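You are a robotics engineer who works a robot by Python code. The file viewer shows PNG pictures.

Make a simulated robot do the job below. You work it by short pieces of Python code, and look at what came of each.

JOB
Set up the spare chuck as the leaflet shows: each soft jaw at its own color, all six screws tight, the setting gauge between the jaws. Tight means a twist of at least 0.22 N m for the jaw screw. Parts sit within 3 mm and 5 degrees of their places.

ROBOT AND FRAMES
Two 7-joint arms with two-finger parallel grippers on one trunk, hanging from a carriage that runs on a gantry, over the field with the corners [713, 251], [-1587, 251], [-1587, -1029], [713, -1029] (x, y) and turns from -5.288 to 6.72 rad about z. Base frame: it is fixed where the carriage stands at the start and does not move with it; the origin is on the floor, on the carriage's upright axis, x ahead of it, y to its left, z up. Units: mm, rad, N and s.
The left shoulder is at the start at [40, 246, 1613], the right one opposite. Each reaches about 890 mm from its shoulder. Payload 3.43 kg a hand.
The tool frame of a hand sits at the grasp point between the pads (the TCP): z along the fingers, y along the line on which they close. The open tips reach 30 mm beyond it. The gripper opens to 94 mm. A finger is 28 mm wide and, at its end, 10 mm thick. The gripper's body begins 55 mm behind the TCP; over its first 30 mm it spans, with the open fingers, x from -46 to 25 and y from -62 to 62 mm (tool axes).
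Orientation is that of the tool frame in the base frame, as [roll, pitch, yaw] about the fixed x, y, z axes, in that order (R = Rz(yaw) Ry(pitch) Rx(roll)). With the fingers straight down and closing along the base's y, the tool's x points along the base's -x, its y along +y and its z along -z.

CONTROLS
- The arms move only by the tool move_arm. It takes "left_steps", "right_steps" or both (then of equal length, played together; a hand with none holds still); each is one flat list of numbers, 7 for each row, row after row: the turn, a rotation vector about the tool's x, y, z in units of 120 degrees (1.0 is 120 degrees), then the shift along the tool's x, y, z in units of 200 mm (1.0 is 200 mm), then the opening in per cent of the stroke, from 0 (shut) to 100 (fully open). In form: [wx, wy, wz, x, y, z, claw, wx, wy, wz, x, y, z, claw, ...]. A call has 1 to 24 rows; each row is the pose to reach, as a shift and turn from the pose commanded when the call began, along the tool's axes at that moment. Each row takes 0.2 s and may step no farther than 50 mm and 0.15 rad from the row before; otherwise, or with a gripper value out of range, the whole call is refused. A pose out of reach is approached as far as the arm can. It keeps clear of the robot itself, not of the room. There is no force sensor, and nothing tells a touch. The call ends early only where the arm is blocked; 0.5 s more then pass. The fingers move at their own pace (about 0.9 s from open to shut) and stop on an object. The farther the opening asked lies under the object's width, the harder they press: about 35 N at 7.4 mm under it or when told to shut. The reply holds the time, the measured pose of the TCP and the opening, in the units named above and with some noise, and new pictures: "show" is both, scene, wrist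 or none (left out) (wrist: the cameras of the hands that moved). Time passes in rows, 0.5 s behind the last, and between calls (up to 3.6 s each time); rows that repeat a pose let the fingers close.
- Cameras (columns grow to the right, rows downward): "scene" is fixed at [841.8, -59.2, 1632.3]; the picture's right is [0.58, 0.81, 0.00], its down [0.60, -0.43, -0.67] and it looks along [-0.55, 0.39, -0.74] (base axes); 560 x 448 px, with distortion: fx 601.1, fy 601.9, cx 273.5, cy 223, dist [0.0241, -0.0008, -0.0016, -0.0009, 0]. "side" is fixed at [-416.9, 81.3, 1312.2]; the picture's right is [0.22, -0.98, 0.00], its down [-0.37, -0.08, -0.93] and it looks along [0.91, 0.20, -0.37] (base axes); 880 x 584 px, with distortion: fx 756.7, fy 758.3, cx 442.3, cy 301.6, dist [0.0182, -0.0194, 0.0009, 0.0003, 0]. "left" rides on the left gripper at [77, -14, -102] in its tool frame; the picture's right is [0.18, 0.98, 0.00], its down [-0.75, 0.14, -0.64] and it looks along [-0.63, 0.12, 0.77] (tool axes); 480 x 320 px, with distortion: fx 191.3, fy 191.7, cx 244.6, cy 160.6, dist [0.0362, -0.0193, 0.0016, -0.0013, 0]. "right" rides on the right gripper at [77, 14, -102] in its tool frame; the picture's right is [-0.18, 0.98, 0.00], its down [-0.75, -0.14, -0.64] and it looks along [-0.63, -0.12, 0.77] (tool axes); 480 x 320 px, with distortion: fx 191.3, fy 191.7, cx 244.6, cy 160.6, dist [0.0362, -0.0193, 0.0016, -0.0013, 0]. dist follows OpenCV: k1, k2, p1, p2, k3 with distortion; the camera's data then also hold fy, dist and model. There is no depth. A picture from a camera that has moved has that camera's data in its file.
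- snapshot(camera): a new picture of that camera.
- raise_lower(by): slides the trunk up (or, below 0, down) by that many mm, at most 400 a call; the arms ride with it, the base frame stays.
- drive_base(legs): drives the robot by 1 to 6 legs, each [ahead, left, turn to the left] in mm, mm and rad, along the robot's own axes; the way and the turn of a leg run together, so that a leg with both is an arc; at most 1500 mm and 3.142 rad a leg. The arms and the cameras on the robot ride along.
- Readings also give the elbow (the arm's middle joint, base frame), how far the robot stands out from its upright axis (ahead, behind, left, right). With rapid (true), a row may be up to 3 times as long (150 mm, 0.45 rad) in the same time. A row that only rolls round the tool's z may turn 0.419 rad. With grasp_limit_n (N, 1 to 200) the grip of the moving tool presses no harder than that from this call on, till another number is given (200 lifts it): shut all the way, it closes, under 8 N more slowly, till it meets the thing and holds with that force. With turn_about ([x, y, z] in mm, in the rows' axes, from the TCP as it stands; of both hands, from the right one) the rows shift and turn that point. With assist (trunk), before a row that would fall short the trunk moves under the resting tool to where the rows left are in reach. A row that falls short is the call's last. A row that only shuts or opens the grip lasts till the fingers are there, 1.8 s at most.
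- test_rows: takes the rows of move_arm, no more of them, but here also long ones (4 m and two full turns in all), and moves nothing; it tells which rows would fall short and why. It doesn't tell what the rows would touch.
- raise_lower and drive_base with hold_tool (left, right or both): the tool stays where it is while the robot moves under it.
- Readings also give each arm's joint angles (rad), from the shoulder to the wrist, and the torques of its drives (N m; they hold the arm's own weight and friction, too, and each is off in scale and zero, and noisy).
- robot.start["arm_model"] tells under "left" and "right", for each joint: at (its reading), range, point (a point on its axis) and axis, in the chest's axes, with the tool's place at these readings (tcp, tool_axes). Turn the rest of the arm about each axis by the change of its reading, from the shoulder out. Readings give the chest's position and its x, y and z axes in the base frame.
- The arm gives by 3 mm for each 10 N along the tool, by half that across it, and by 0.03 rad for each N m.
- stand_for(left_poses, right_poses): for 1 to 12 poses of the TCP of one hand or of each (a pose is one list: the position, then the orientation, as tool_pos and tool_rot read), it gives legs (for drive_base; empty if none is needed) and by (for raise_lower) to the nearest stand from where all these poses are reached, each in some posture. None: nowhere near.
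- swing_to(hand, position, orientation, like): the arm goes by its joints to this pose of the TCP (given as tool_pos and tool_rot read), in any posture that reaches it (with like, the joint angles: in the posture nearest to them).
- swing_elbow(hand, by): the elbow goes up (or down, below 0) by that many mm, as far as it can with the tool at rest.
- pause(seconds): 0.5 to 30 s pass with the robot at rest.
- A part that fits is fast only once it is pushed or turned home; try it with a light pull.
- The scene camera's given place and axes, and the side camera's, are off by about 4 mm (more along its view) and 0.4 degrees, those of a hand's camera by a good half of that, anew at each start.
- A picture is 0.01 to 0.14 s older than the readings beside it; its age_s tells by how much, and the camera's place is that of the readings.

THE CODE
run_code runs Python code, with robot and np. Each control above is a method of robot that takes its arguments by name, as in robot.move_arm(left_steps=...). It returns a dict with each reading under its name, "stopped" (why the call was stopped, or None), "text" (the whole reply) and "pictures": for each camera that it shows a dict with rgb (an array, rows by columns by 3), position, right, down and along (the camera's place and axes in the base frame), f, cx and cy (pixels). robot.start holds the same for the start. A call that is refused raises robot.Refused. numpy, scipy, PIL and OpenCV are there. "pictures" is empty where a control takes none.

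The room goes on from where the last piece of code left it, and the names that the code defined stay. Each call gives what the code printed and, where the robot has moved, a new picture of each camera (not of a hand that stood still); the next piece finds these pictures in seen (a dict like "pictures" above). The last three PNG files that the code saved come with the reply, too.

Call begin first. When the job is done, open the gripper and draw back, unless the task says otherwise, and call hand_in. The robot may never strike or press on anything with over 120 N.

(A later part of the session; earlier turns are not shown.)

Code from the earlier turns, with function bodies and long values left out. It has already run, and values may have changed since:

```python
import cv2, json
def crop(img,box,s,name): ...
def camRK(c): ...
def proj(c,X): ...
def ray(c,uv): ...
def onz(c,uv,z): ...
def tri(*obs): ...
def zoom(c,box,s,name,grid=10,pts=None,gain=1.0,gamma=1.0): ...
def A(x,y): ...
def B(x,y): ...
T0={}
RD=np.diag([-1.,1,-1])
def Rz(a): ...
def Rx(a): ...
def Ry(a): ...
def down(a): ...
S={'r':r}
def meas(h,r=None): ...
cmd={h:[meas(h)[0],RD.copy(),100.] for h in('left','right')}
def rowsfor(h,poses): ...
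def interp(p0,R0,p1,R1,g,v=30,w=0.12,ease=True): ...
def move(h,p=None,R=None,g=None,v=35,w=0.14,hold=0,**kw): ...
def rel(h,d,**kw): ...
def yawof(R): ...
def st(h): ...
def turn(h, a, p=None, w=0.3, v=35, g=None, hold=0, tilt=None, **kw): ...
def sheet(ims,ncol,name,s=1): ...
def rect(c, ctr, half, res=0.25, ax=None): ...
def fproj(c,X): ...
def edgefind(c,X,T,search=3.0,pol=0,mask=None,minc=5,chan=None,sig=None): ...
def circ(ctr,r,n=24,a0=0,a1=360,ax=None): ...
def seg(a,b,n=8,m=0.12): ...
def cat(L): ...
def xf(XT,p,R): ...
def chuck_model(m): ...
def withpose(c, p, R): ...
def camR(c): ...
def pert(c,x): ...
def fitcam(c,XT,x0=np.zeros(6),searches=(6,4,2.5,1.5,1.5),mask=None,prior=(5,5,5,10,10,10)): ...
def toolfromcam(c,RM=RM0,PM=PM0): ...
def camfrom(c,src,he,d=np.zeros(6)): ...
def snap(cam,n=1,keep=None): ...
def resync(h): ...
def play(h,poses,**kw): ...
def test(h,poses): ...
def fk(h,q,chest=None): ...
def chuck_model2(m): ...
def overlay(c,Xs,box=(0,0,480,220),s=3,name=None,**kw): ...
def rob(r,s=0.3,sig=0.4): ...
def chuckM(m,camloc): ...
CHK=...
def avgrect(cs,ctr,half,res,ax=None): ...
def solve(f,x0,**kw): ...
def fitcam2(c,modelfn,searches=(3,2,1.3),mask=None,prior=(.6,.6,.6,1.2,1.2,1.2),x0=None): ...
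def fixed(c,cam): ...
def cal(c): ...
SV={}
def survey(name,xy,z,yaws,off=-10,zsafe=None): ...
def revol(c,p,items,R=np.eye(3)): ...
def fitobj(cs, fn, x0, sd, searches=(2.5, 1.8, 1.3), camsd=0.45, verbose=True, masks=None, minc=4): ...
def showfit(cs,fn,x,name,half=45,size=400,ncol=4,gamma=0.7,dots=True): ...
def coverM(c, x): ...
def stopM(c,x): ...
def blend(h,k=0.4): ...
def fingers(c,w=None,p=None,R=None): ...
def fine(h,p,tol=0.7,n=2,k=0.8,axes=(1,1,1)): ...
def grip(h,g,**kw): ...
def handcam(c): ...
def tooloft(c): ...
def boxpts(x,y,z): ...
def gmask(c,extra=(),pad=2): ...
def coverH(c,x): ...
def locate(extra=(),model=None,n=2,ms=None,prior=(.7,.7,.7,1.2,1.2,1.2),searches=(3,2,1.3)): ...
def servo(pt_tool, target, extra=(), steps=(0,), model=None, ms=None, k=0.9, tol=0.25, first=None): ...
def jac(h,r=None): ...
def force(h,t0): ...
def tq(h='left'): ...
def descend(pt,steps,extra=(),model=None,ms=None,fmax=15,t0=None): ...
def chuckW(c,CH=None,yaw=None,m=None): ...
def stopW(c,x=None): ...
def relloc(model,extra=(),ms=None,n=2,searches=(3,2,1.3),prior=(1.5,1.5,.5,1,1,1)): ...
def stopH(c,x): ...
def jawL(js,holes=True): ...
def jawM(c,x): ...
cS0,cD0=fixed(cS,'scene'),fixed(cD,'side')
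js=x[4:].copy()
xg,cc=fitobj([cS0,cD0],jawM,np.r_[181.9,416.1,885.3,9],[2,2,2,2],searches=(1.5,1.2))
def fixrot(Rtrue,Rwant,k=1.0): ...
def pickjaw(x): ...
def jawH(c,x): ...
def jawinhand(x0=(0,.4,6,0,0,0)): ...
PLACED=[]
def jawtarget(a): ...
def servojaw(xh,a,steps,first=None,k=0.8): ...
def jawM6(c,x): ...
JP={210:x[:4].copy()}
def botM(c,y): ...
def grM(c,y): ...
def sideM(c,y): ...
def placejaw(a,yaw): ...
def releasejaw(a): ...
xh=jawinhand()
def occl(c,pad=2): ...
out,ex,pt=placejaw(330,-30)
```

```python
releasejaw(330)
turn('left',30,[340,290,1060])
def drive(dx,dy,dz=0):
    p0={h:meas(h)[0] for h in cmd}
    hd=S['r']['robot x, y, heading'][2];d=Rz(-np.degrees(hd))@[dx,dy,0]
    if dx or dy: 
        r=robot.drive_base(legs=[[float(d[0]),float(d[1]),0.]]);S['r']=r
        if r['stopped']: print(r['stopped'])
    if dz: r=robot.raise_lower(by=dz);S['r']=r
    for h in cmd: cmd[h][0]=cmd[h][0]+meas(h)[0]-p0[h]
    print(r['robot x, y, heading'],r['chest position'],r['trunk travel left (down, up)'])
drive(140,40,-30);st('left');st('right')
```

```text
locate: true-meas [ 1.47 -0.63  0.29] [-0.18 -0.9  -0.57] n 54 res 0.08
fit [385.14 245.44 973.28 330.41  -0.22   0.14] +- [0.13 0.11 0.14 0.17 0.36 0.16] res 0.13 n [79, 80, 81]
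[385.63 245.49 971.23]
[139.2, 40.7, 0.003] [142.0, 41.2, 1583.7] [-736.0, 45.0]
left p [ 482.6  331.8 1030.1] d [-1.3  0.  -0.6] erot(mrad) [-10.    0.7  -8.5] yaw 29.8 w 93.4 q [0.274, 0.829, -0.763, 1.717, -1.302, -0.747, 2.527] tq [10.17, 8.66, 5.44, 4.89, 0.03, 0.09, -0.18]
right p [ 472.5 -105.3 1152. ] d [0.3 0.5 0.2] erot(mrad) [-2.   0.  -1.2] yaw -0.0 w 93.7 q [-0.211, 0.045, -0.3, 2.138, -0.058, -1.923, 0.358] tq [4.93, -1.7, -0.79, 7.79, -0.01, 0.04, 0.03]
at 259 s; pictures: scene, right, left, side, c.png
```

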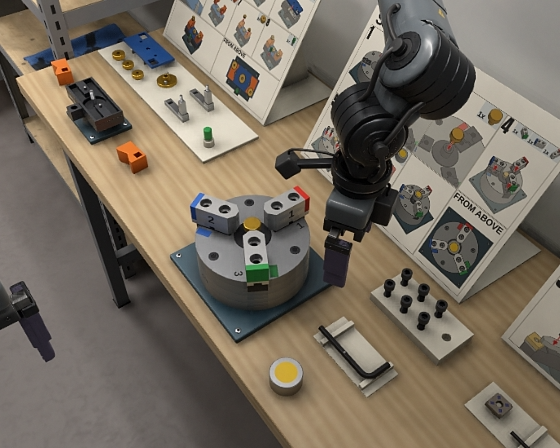

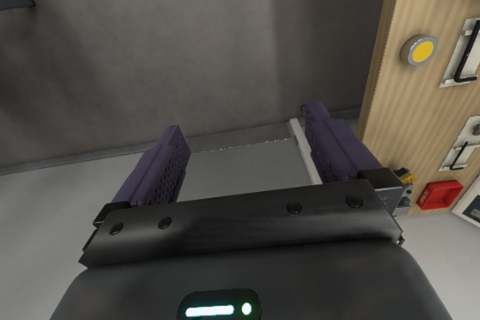

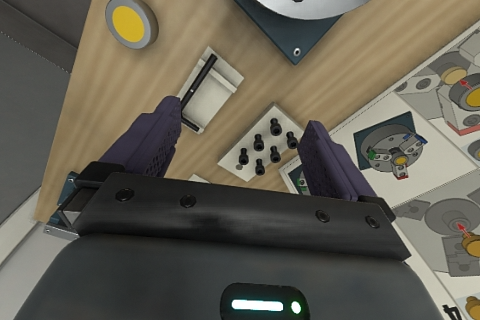

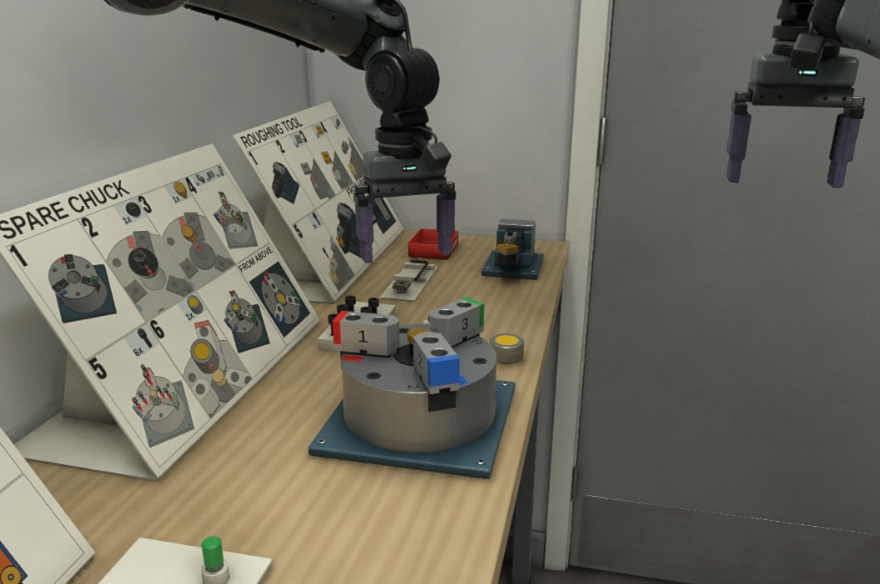

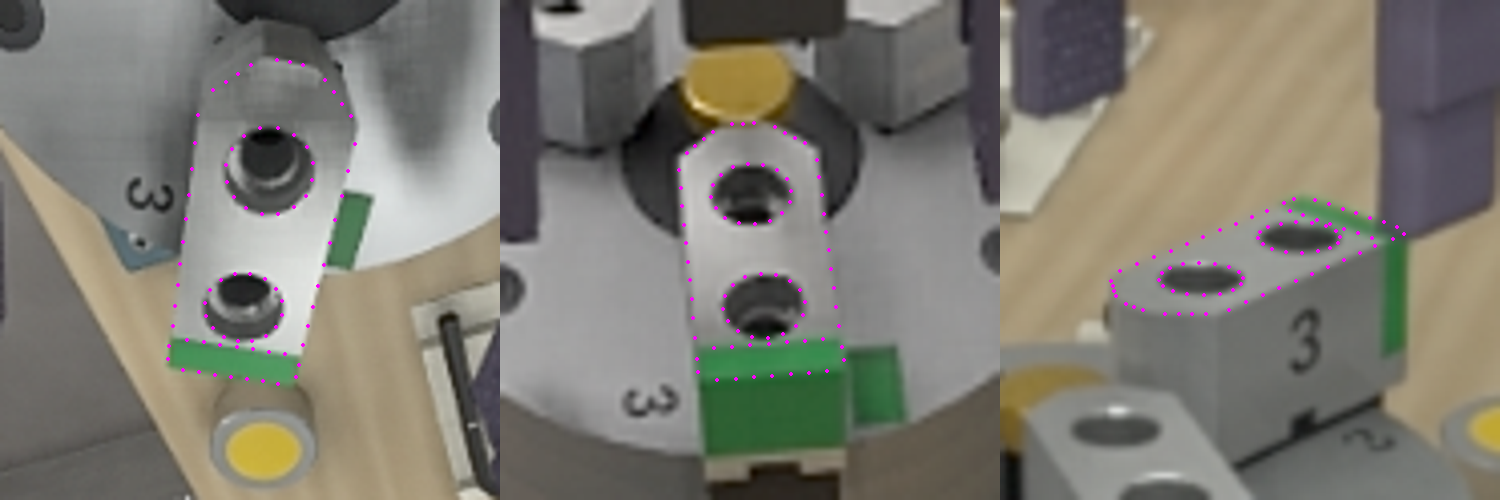

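```python
print(S['r']['left_elbow'])
r=robot.swing_elbow(hand='left',by=-110);S['r']=r;print(r['text'][:600]);st('left')
```

```text
[273.8, 524.2, 1350.2]
t: 260.1
left_tool_pos: [481.6, 330.0, 1029.7]
left_tool_rot: [-3.138, -0.014, -2.622]
left_gripper_width: 93.4
left_joint angles: [0.11, 0.682, -0.456, 1.689, -1.443, -0.894, 2.419]
left_joint torques: [10.08, 9.36, 4.76, 6.09, -0.05, 0.04, -0.09]
left_elbow: [240.2, 488.1, 1316.5]
left hand out of reach, approached as far as the arm can: row 1
right_tool_pos: [472.0, -105.6, 1151.6]
right_tool_rot: [3.141, -0.001, 3.141]
right_gripper_width: 93.7
right_joint angles: [-0.211, 0.045, -0.3, 2.14, -0.058, -1.925, 0.358]
right_joint torques: [5.6, -2.55, -0.68, 8.77, -0.03, -0.06, 0.03]
right_elb
left p [ 481.6  330.  1029.7] d [-2.3 -1.8 -1. ] erot(mrad) [-11.5   3.3  -8.5] yaw 29.8 w 93.4 q [0.11, 0.682, -0.456, 1.689, -1.443, -0.894, 2.419] tq [10.08, 9.36, 4.76, 6.09, -0.05, 0.04, -0.09]
at 260 s; pictures: scene, side
```

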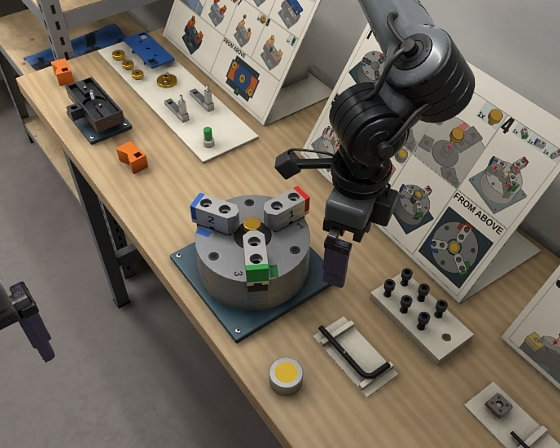

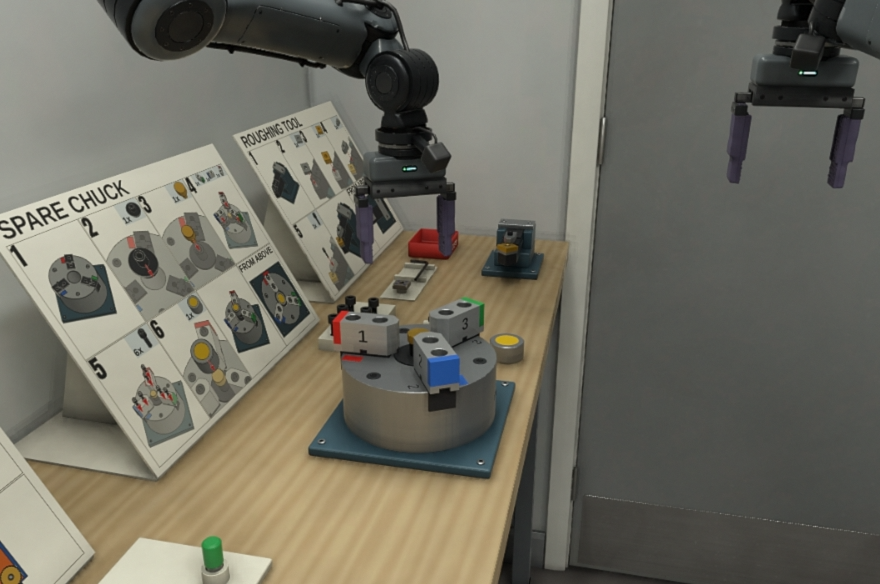

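```python
move('left',[520,310,1030]);move('left',[520,310,945]);st('left');print(S['r']['left_elbow'])
r=robot.swing_elbow(hand='left',by=-60);S['r']=r;st('left');print(r['left_elbow'],'out of reach' in r['text'])
```

```text
left p [518.2 307.3 944.1] d [-1.8 -2.7 -0.9] erot(mrad) [-8.7  2.5 -8.5] yaw 29.8 w 93.4 q [0.291, 0.616, -0.777, 1.342, -1.042, -0.796, 2.168] tq [11.09, 7.54, 4.94, 5.72, 0.04, 0.07, -0.09]
[286.1, 463.4, 1313.1]
left p [517.4 309.2 945.3] d [-2.6 -0.8  0.3] erot(mrad) [-8.7  2.5 -8.5] yaw 29.8 w 93.4 q [0.01, 0.314, -0.157, 1.365, -0.953, -1.173, 1.597] tq [9.32, 5.28, 2.19, 7.46, 0.01, 0.18, -0.1]
[215.3, 386.3, 1260.8] False
at 264 s; pictures: scene, left, side
```

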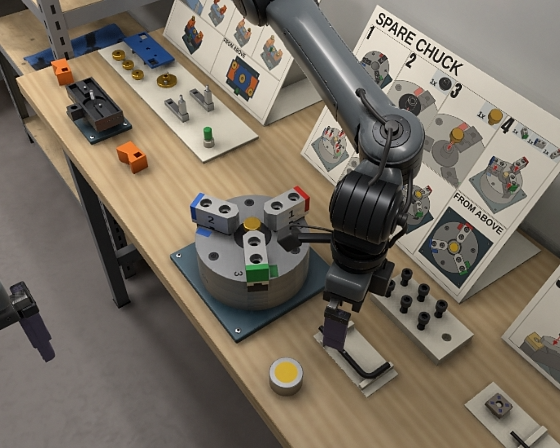

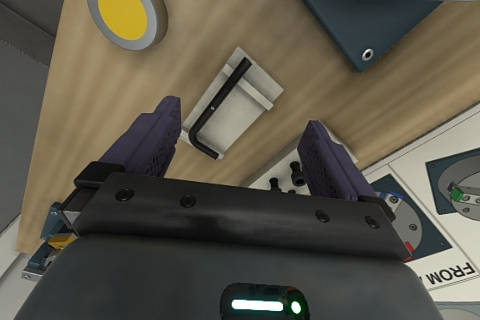

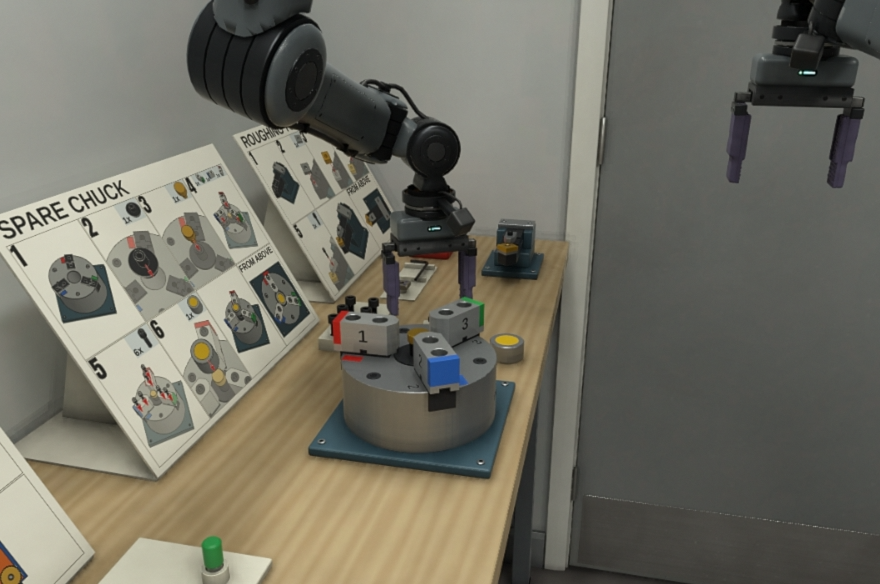

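```python
r=robot.swing_elbow(hand='left',by=-30);S['r']=r;st('left');print(r['left_elbow'])
blend('left',0.5)
move('left',[540,305,935],down(30));st('left')
ims=survey('key',[545,305],935,[30,90,150],off=5)
move('left',[540,400,960]);
ims+=survey('scr',[548,425],945,[150,90,30],off=5)
sheet(ims,3,'a.png',2.2)
```

```text
left p [517.1 308.9 945.2] d [-2.9 -1.1  0.2] erot(mrad) [-8.7  2.5 -8.5] yaw 29.8 w 93.4 q [-0.108, 0.063, 0.066, 1.459, -0.354, -1.351, 0.81] tq [7.32, 2.5, 0.18, 8.25, -0.1, 0.15, -0.1]
[174.4, 310.0, 1245.8]
left p [538.4 304.9 934.3] d [-1.6 -0.1 -0.7] erot(mrad) [ 0.4  2.5 -3. ] yaw 29.8 w 93.4 q [-0.04, 0.08, 0.019, 1.358, -0.319, -1.311, 0.815] tq [8.39, 1.75, 0.78, 8.15, -0.13, 0.04, -0.14]
left p [540.1 305.6 935. ] d [-0.57 -1.9   0.  ] erot(mrad) [-10.1  -2.3  -0.4] yaw 150.0 w 93.4 q [0.037, -0.206, 0.202, 1.311, 0.653, -1.237, 1.794] tq [10.12, -1.18, -2.27, 7.34, -0.03, 0.05, -0.18]
left p [552.8 425.7 942.8] d [ 0.47 -1.8  -2.2 ] erot(mrad) [-5.3 -1.9 -5. ] yaw 29.7 w 93.4 q [0.044, 0.134, 0.319, 1.25, -0.473, -1.307, 0.654] tq [9.86, 6.49, 0.92, 7.66, -0.07, 0.08, -0.15]
at 280 s; pictures: scene, left, side, a.png
```

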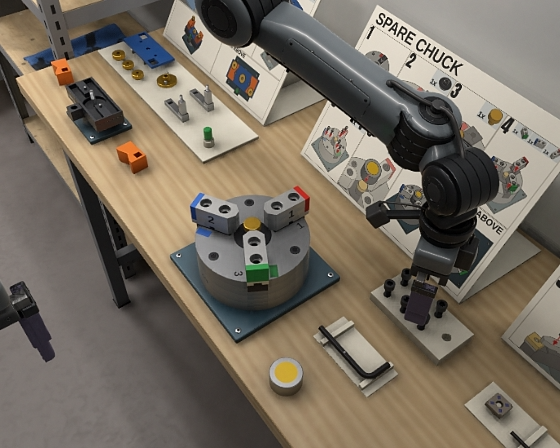

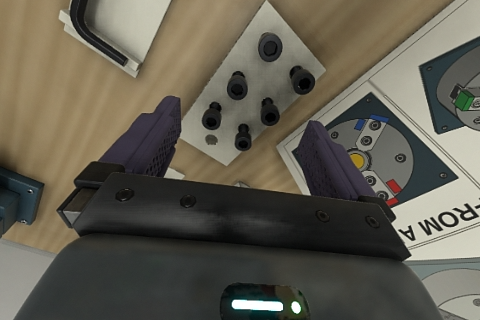

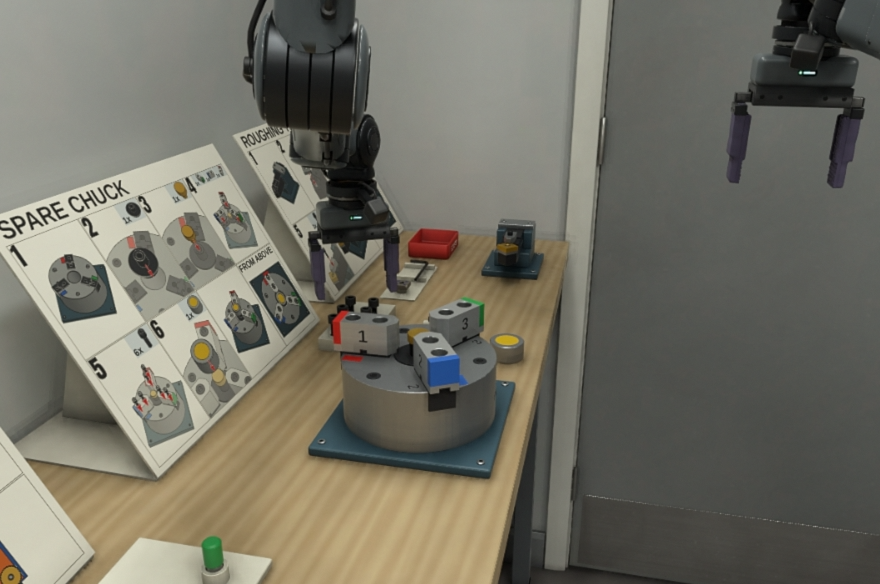

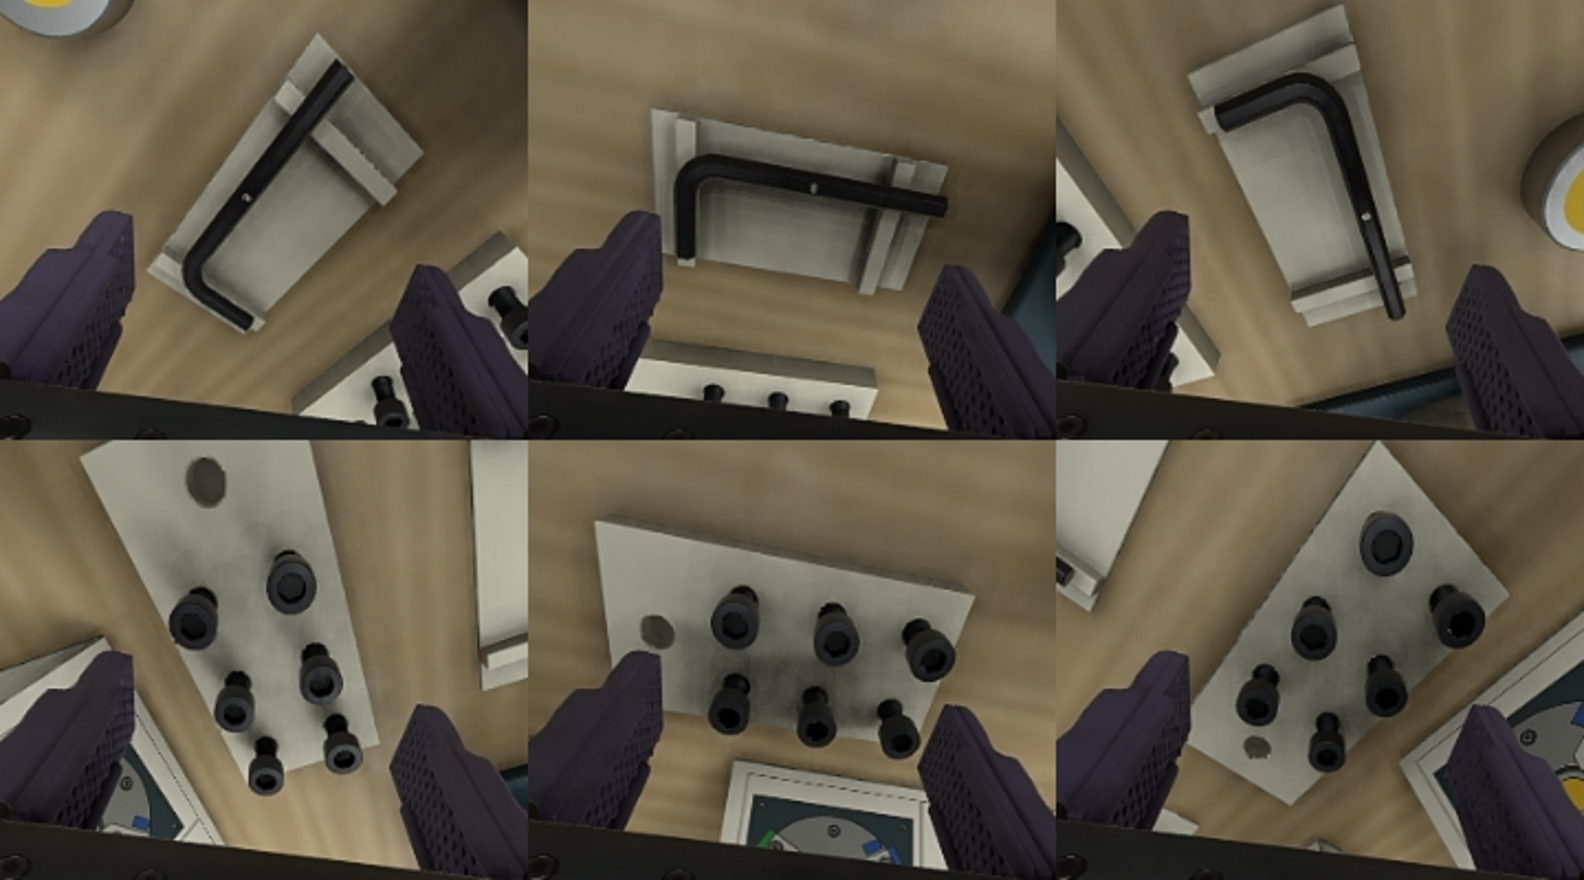

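```python
cS,cD=cS0,cD0
def screwM(c,x):
    return revol(c,np.r_[x[:2],0],[('far',x[3],x[2]-.5,80),('side',x[3],x[2]-1,x[2]-x[4]),('near',x[3],x[2]-x[4],85)])
SC={}
for k in range(1,7):
    X=T0['s%d'%k]
    x,cc=fitobj(SV['scr']+[cS0,cD0],screwM,np.r_[X[:2],895,8,10],[2,2,2,.5,1],searches=(2,1.4),minc=8);SC[k]=x
showfit(cc,screwM,x,'a.png',25,400,3,gamma=.5)
ims=[rect(c,[545,303,865],(75,42),0.2)[0] for c in SV['key']+[cS0]]
sheet([(255*(i/255)**.55).astype(np.uint8) for i in ims],2,'b.png')
ims=[rect(c,[555,425,895],(80,40),0.2)[0] for c in SV['scr']]
sheet([(255*np.clip(i/120,0,1)**.7).astype(np.uint8) for i in ims],2,'c.png')
```

```text
fit [503.8  443.49 896.63   7.98  10.22] +- [0.25 0.26 0.41 0.06 0.29] res 0.09 n [30, 30, 29, 30, 30]
fit [503.64 407.66 896.36   8.05  10.03] +- [0.25 0.23 0.4  0.05 0.28] res 0.09 n [30, 30, 30, 30, 30]
fit [539.62 443.55 896.55   7.92  10.19] +- [0.24 0.27 0.41 0.06 0.31] res 0.09 n [29, 26, 28, 29, 29]
fit [539.56 407.7  896.34   8.02  10.07] +- [0.24 0.23 0.42 0.05 0.33] res 0.10 n [28, 30, 30, 30, 28]
fit [575.5  443.76 896.21   7.95  10.21] +- [0.24 0.27 0.42 0.05 0.35] res 0.09 n [30, 28, 27, 30, 27]
fit [575.47 407.85 896.     8.06   9.65] +- [0.24 0.24 0.42 0.05 0.32] res 0.09 n [30, 29, 28, 29, 29]
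at 280 s; pictures: a.png, b.png, c.png
```

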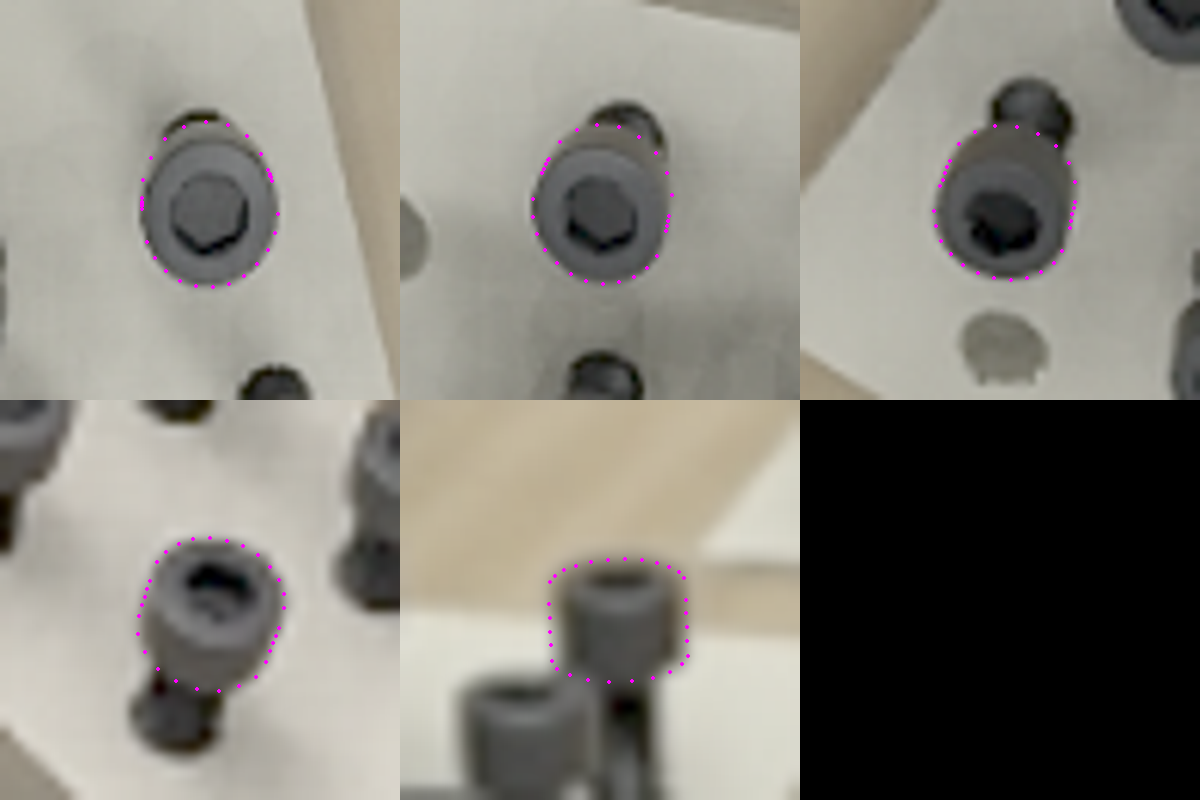

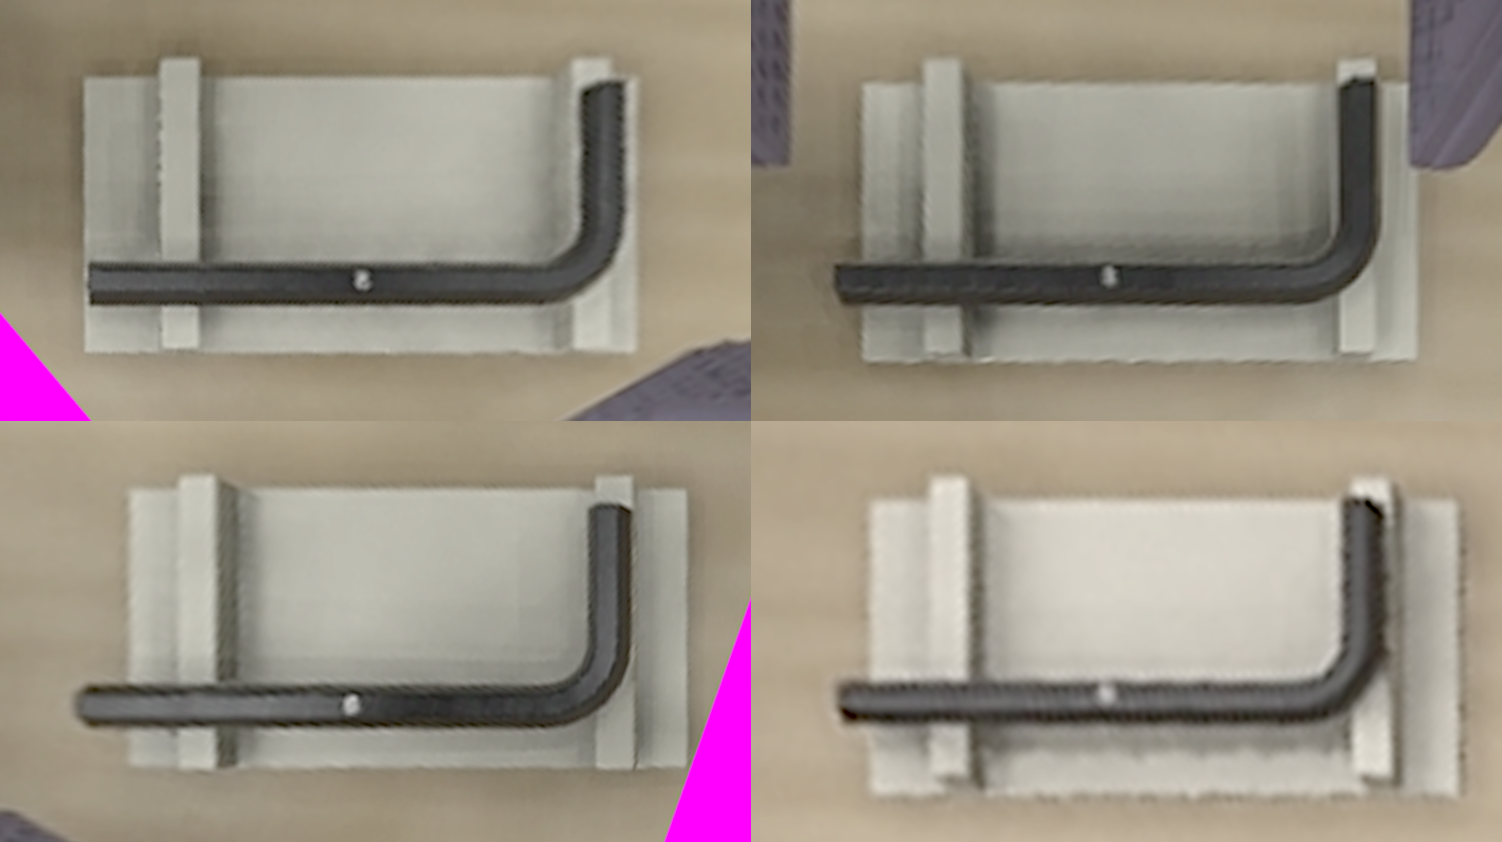

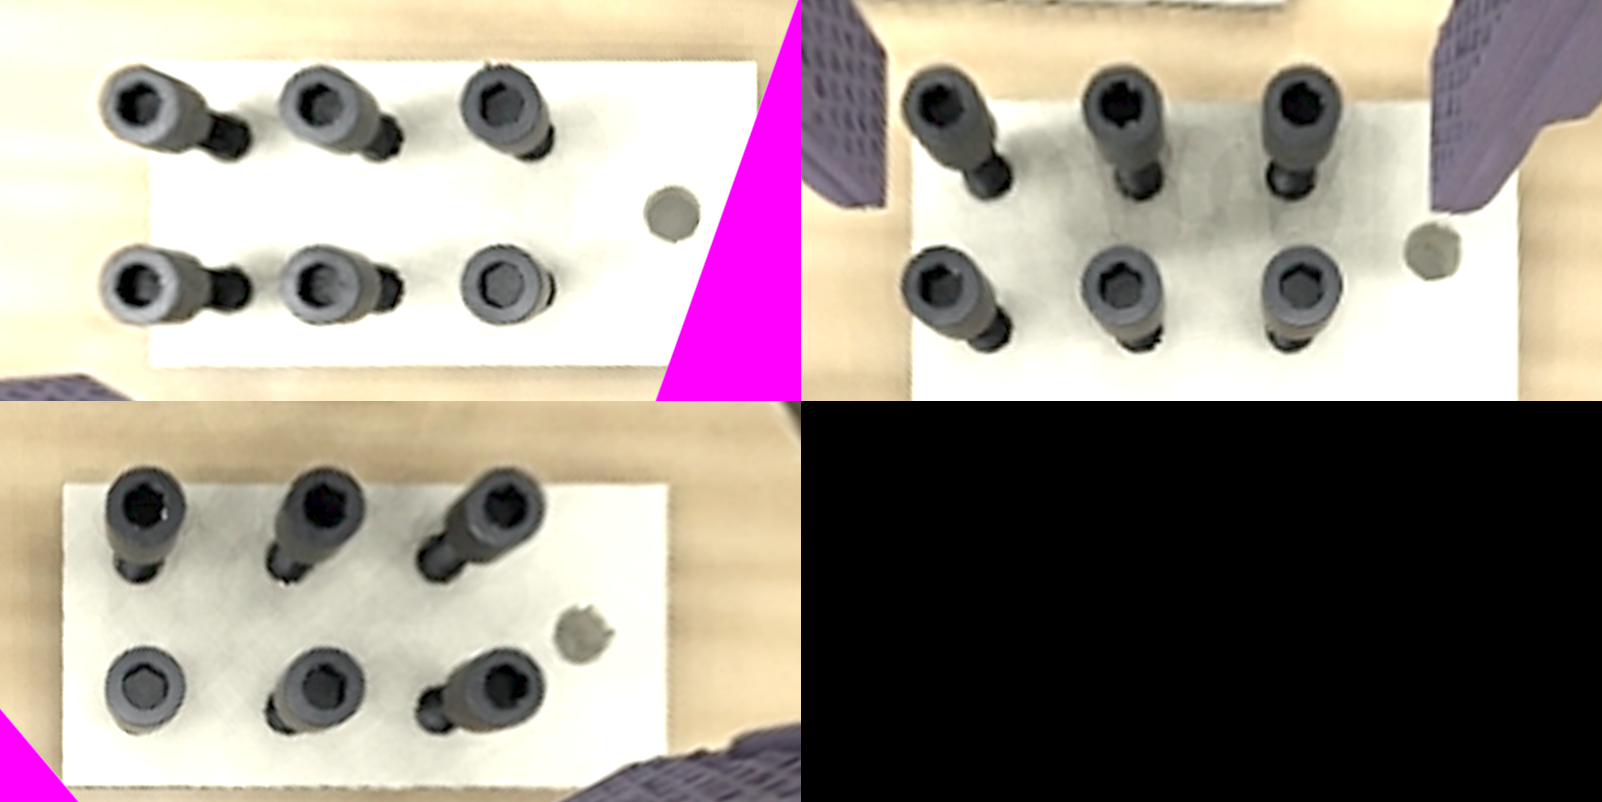

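```python
for k in SC: SC[k][2:]=[896.3,8,10]
LEFT=[1,2,3,4,5,6]
def screwsW(c): return cat([screwM(c,SC[k]) for k in LEFT])
def screwL(c,p,R,L=45,full=True):
    # head top at p, axis R[:,2] pointing up
    cl=dict(c,position=R.T@(c['position']-p))
    it=[('far',8,-.5,70),('side',8,-1,-10),('near',8,-10,80)]
    if full: it+=[('side',5,-L+14,-L+1),('near',4.8,-L+.4,75)]
    return xf(revol(cl,np.zeros(3),it),p,R)
def pickscrew(k,yaw=90,depth=9.5):
    x=SC[k]
    turn('left',yaw,np.r_[x[:2],max(950,cmd['left'][0][2])],g=28)
    move('left',np.r_[x[:2],940],v=20,hold=2)
    out=locate((),screwsW,prior=(1.5,1.5,.7,1.2,1.2,1.2),searches=(4,2.5,1.3))
    pt=np.array([0,.3,25]);zt=x[2]+30-depth
    for z in(zt+12,zt+5,zt):
        out=servo(pt,x,(),(z-out[1][2],),model=screwsW,first=out,k=0.75)
    p,R,_=cmd['left'];play('left',[(p,R,g) for g in(24,21,19,17,15,12,6,0,0,0)]);w=S['r']['left_gripper_width']
    LEFT.remove(k);t0=tq()
    rel('left',[0,0,8],v=4,hold=1);print('w',w,'F',force('left',t0))
    rel('left',[0,0,42],v=12,hold=1);st('left')
pickscrew(2)
c=cal(snap('left',3));cS,cD=cal(snap('scene',4)),cal(snap('side',4))
showfit([c,cS,cD],lambda c_,x:screwL(c_,c['tp']+c['tR']@[0,.3,20.5],c['tR']@RD),None,'a.png',40,560,3,gamma=0.6)
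```

```text
locate: true-meas [ 0.46 -0.31  0.72] [ 0.19 -0.82  1.09] n 143 res 0.10
  locate: true-meas [ 0.67 -1.44 -1.53] [-0.99 -1.06  0.74] n 141 res 0.12
point [502.98 407.46 903.97] off [-0.66 -0.2 ] true-cmd [-0.91 -0.57 -2.51] tilt [-7.98 -0.46 -4.47]
  locate: true-meas [-0.43 -0.43 -0.59] [-0.26 -0.55  0.84] n 132 res 0.12
point [504.17 406.99 897.11] off [ 0.53 -0.67] true-cmd [-0.21 -1.21 -2.2 ] tilt [-7.26  0.05 -3.37]
  locate: true-meas [-0.1  -0.83 -1.24] [-0.47 -0.55  0.81] n 136 res 0.08
point [503.66 407.98 891.86] off [0.02 0.32] true-cmd [-0.38 -0.71 -2.14] tilt [-7.47 -2.13 -3.38]
w 14.6 F [ 0.14  0.15 -0.08]
left p [503.8 406.6 966.9] d [-0.48 -2.28 -2.1 ] erot(mrad) [-7.  -1.6 -4.2] yaw 89.8 w 14.6 q [-0.108, -0.049, 0.372, 1.538, -0.009, -1.419, 1.203] tq [7.38, 2.98, -0.01, 8.14, -0.15, 0.12, -0.18]
at 292 s; pictures: scene, left, side, a.png
```

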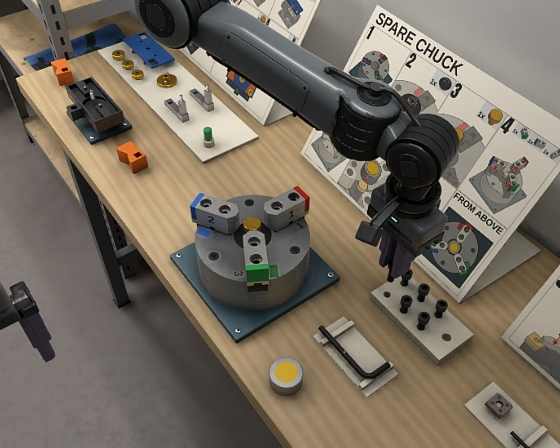

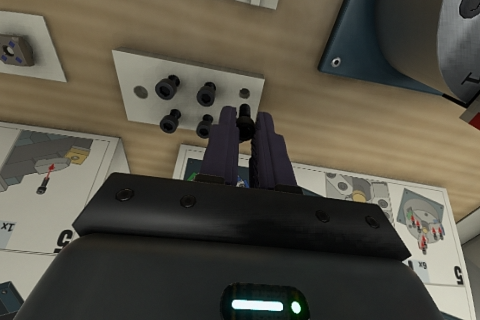

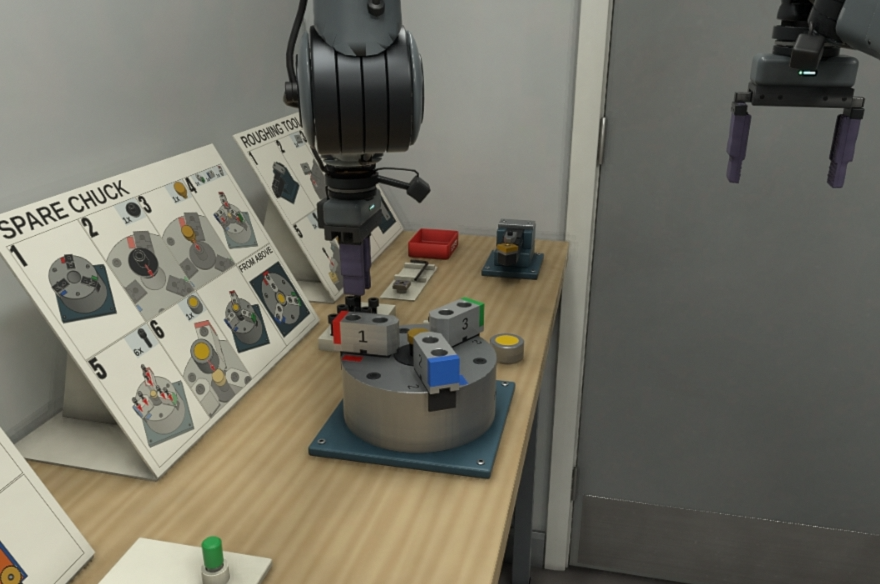

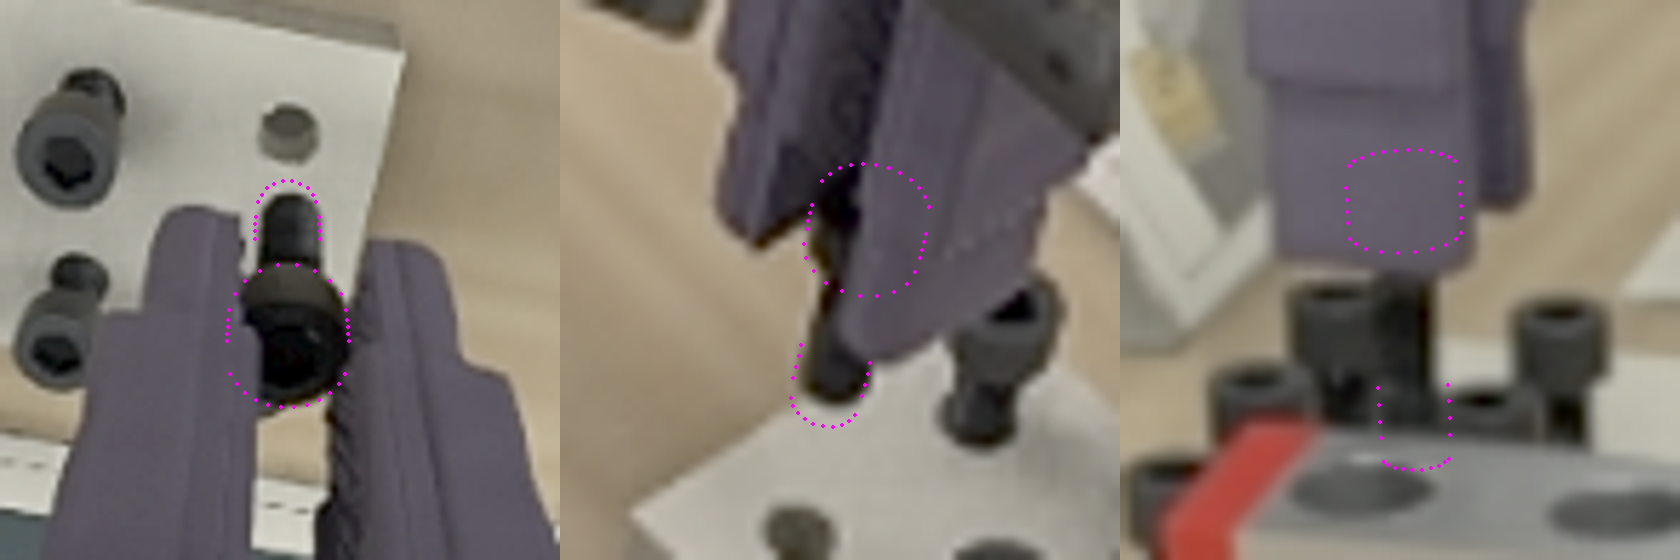

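```python
blend('left',0.7)
move('left',[470,330,1045],down(90),hold=1);st('left')
def screwL(c,p,R,L=40,rs=4.6,head=True):
    cl=dict(c,position=R.T@(c['position']-p))
    it=[('far',8,-.5,45),('near',8,-10,55)] if head else []
    it+=[('side',rs,-L+16,-L+1),('near',rs-.2,-L+.4,75)]
    return xf(revol(cl,np.zeros(3),it),p,R)
c=cal(snap('left',3));cS,cD=cal(snap('scene',4)),cal(snap('side',4))
def sH(c_,x):
    R=c['tR']@Ry(x[3])@Rx(x[4])@RD
    return screwL(c_,c['tp']+c['tR']@x[:3],R,x[5],x[6],head=c_['cam']=='left')
x,cc=fitobj([c,cS,cD],sH,[0,.3,20.5,0,0,40,4.6],[1,.3,.4,1.5,.5,3,.5],masks=[gmask(c,pad=1),None,None],camsd=.5)
showfit(cc,sH,x,'a.png',35,560,3,gamma=0.6)
```

```text
left p [ 469.3  329.8 1045.8] d [-0.7 -0.2  0.8] erot(mrad) [-1.   1.6 -3.2] yaw 89.8 w 14.6 q [-0.302, -0.03, 0.115, 1.923, 0.093, -1.623, 1.358] tq [5.28, 1.51, 0.05, 8.38, -0.01, 0.07, -0.19]
fit [-0.13  0.38 20.53 -0.12 -0.39 41.21  4.68] +- [0.41 0.25 0.36 0.58 0.36 0.61 0.13] res 0.11 n [27, 16, 18]
at 293 s; pictures: scene, left, side, a.png
```

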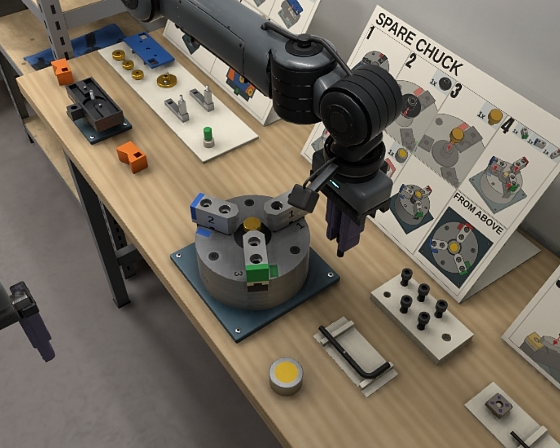

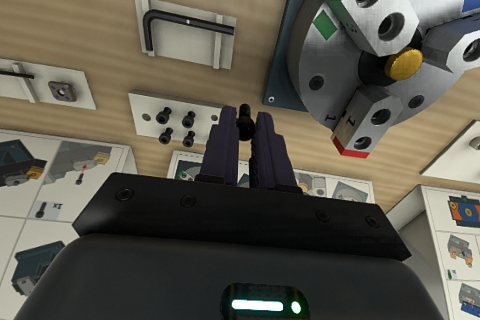

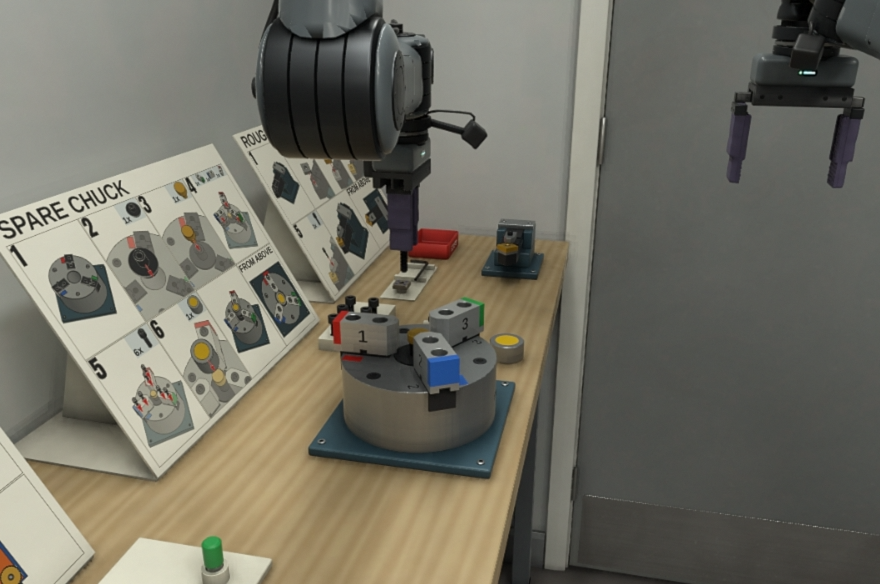

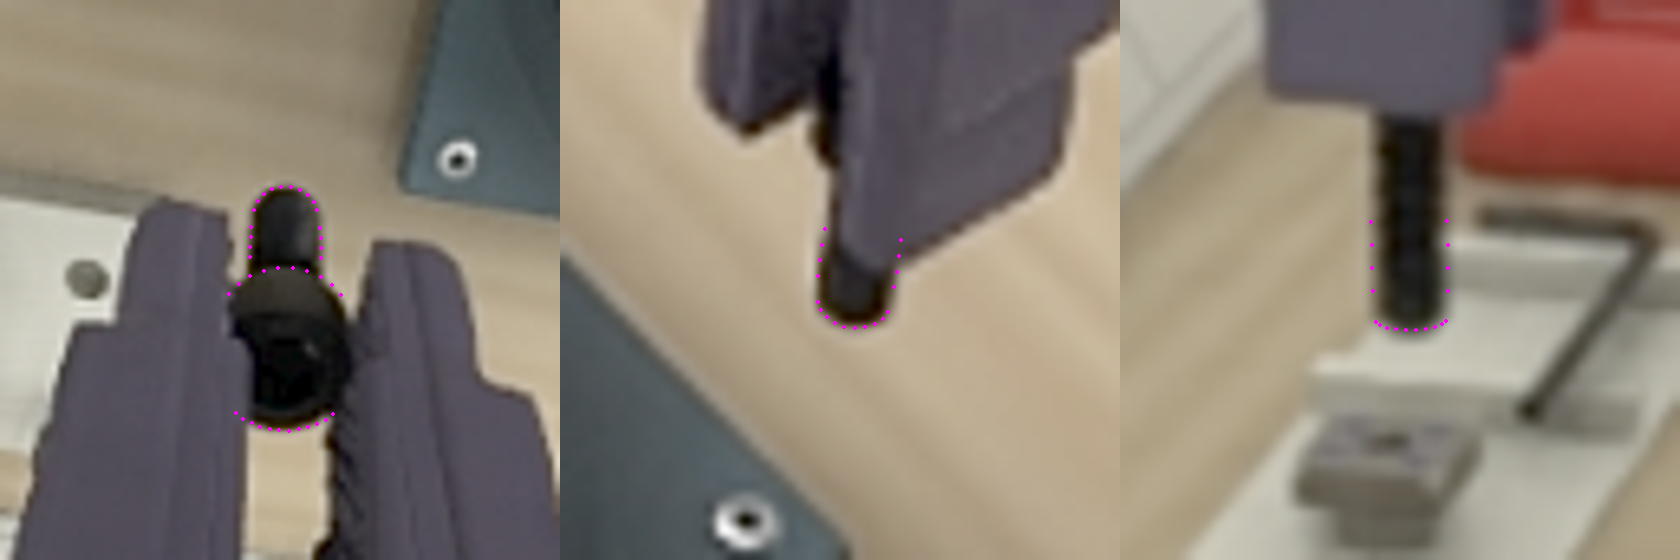

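```python
for a in JP: JP[a][2]=973.27
FILLED=set()
def holeP(a,r):
    j=JP[a];pj=j[:3]+Rz(j[3])@[r-61,0,0];pc=CHK[0]+Rz(a)@[r,0,0];return np.r_[(pj[:2]+pc[:2])/2,973.27]
def asmW(c):
    X,T=chuckW(c);uv=fproj(c,X);mk=occl(c)
    ok=~mk[np.clip(uv[:,1].astype(int),0,319),np.clip(uv[:,0].astype(int),0,479)] if c['cam']=='left' else np.ones(len(X),bool)
    L=[(X[ok],T[ok])]
    for a,j in JP.items():
        l=[jawL(js,False)]+[circ([r-61,0,0],js[6],16) for r in(45,77) if (a,r) not in FILLED]
        L.append(xf(cat(l),j[:3],Rz(j[3])))
    return cat(L)
def screwhand():
    c=cal(snap('left',3));hc=handcam(c)
    fn=lambda c_,x:screwL(c_,x[:3],Ry(x[3])@Rx(x[4])@RD,41.2,4.68)
    x,_=fitobj([hc],fn,[0,.3,20.5,0,0],[1,.3,.35,1.5,.5],masks=[gmask(c,pad=1)],camsd=1e-3)
    R=Ry(x[3])@Rx(x[4]);tip=x[:3]+R@[0,0,41.2];ex=[np.vstack([circ(x[:3],9,12)[0],circ(x[:3]+[0,0,10],9,12)[0]]),np.vstack([circ(x[:3],5.5,12)[0],circ(tip,5.5,12)[0]])]
    return x,tip,ex
xh,tip,ex=screwhand();print(tip)
H=holeP(330,77)
turn('left',150,np.r_[H[:2],1055]);move('left',np.r_[H[:2],1043],v=8,hold=1);st('left')
out=servo(tip,H,ex,(-5,-5,-3),model=asmW,k=.75)
overlay(out[0],asmW(out[0])[0],(100,0,400,200),4,'a.png',gamma=.7)
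```

```text
fit [ 0.23  0.46 20.49 -0.01 -0.5 ] +- [0.24 0.2  0.33 0.36 0.34] res 0.09 n [27]
[ 0.22  0.81 61.69]
left p [ 400.1  236.4 1044.2] d [ 0.83 -1.11  1.2 ] erot(mrad) [-2.1  3.5 -2.4] yaw 149.9 w 14.6 q [-0.442, 0.185, -0.38, 2.04, 0.635, -1.564, 2.403] tq [1.59, -0.21, 0.29, 8.07, -0.02, 0.17, -0.18]
  locate: true-meas [ 0.18  1.68 -0.4 ] [ 1.15 -0.34 -0.55] n 100 res 0.10
  locate: true-meas [-0.35  0.68  0.93] [ 1.08  0.2  -0.12] n 94 res 0.12
point [398.27 237.15 976.44] off [-1.01 -0.36] true-cmd [-0.08  0.34  0.13] tilt [-1.89  4.24 -2.52]
  locate: true-meas [0.01 0.02 1.17] [0.81 0.29 0.33] n 90 res 0.13
point [399.72 237.57 971.68] off [0.45 0.06] true-cmd [0.62 0.5  0.37] tilt [-2.16  4.32 -2.07]
  locate: true-meas [ 0.22  0.26 -1.21] [ 0.54 -0.36 -0.26] n 84 res 0.13
point [399.4  237.25 968.6 ] off [ 0.13 -0.26] true-cmd [0.57 0.14 0.29] tilt [-1.56  3.17 -2.66]
at 299 s; pictures: scene, left, side, a.png
```

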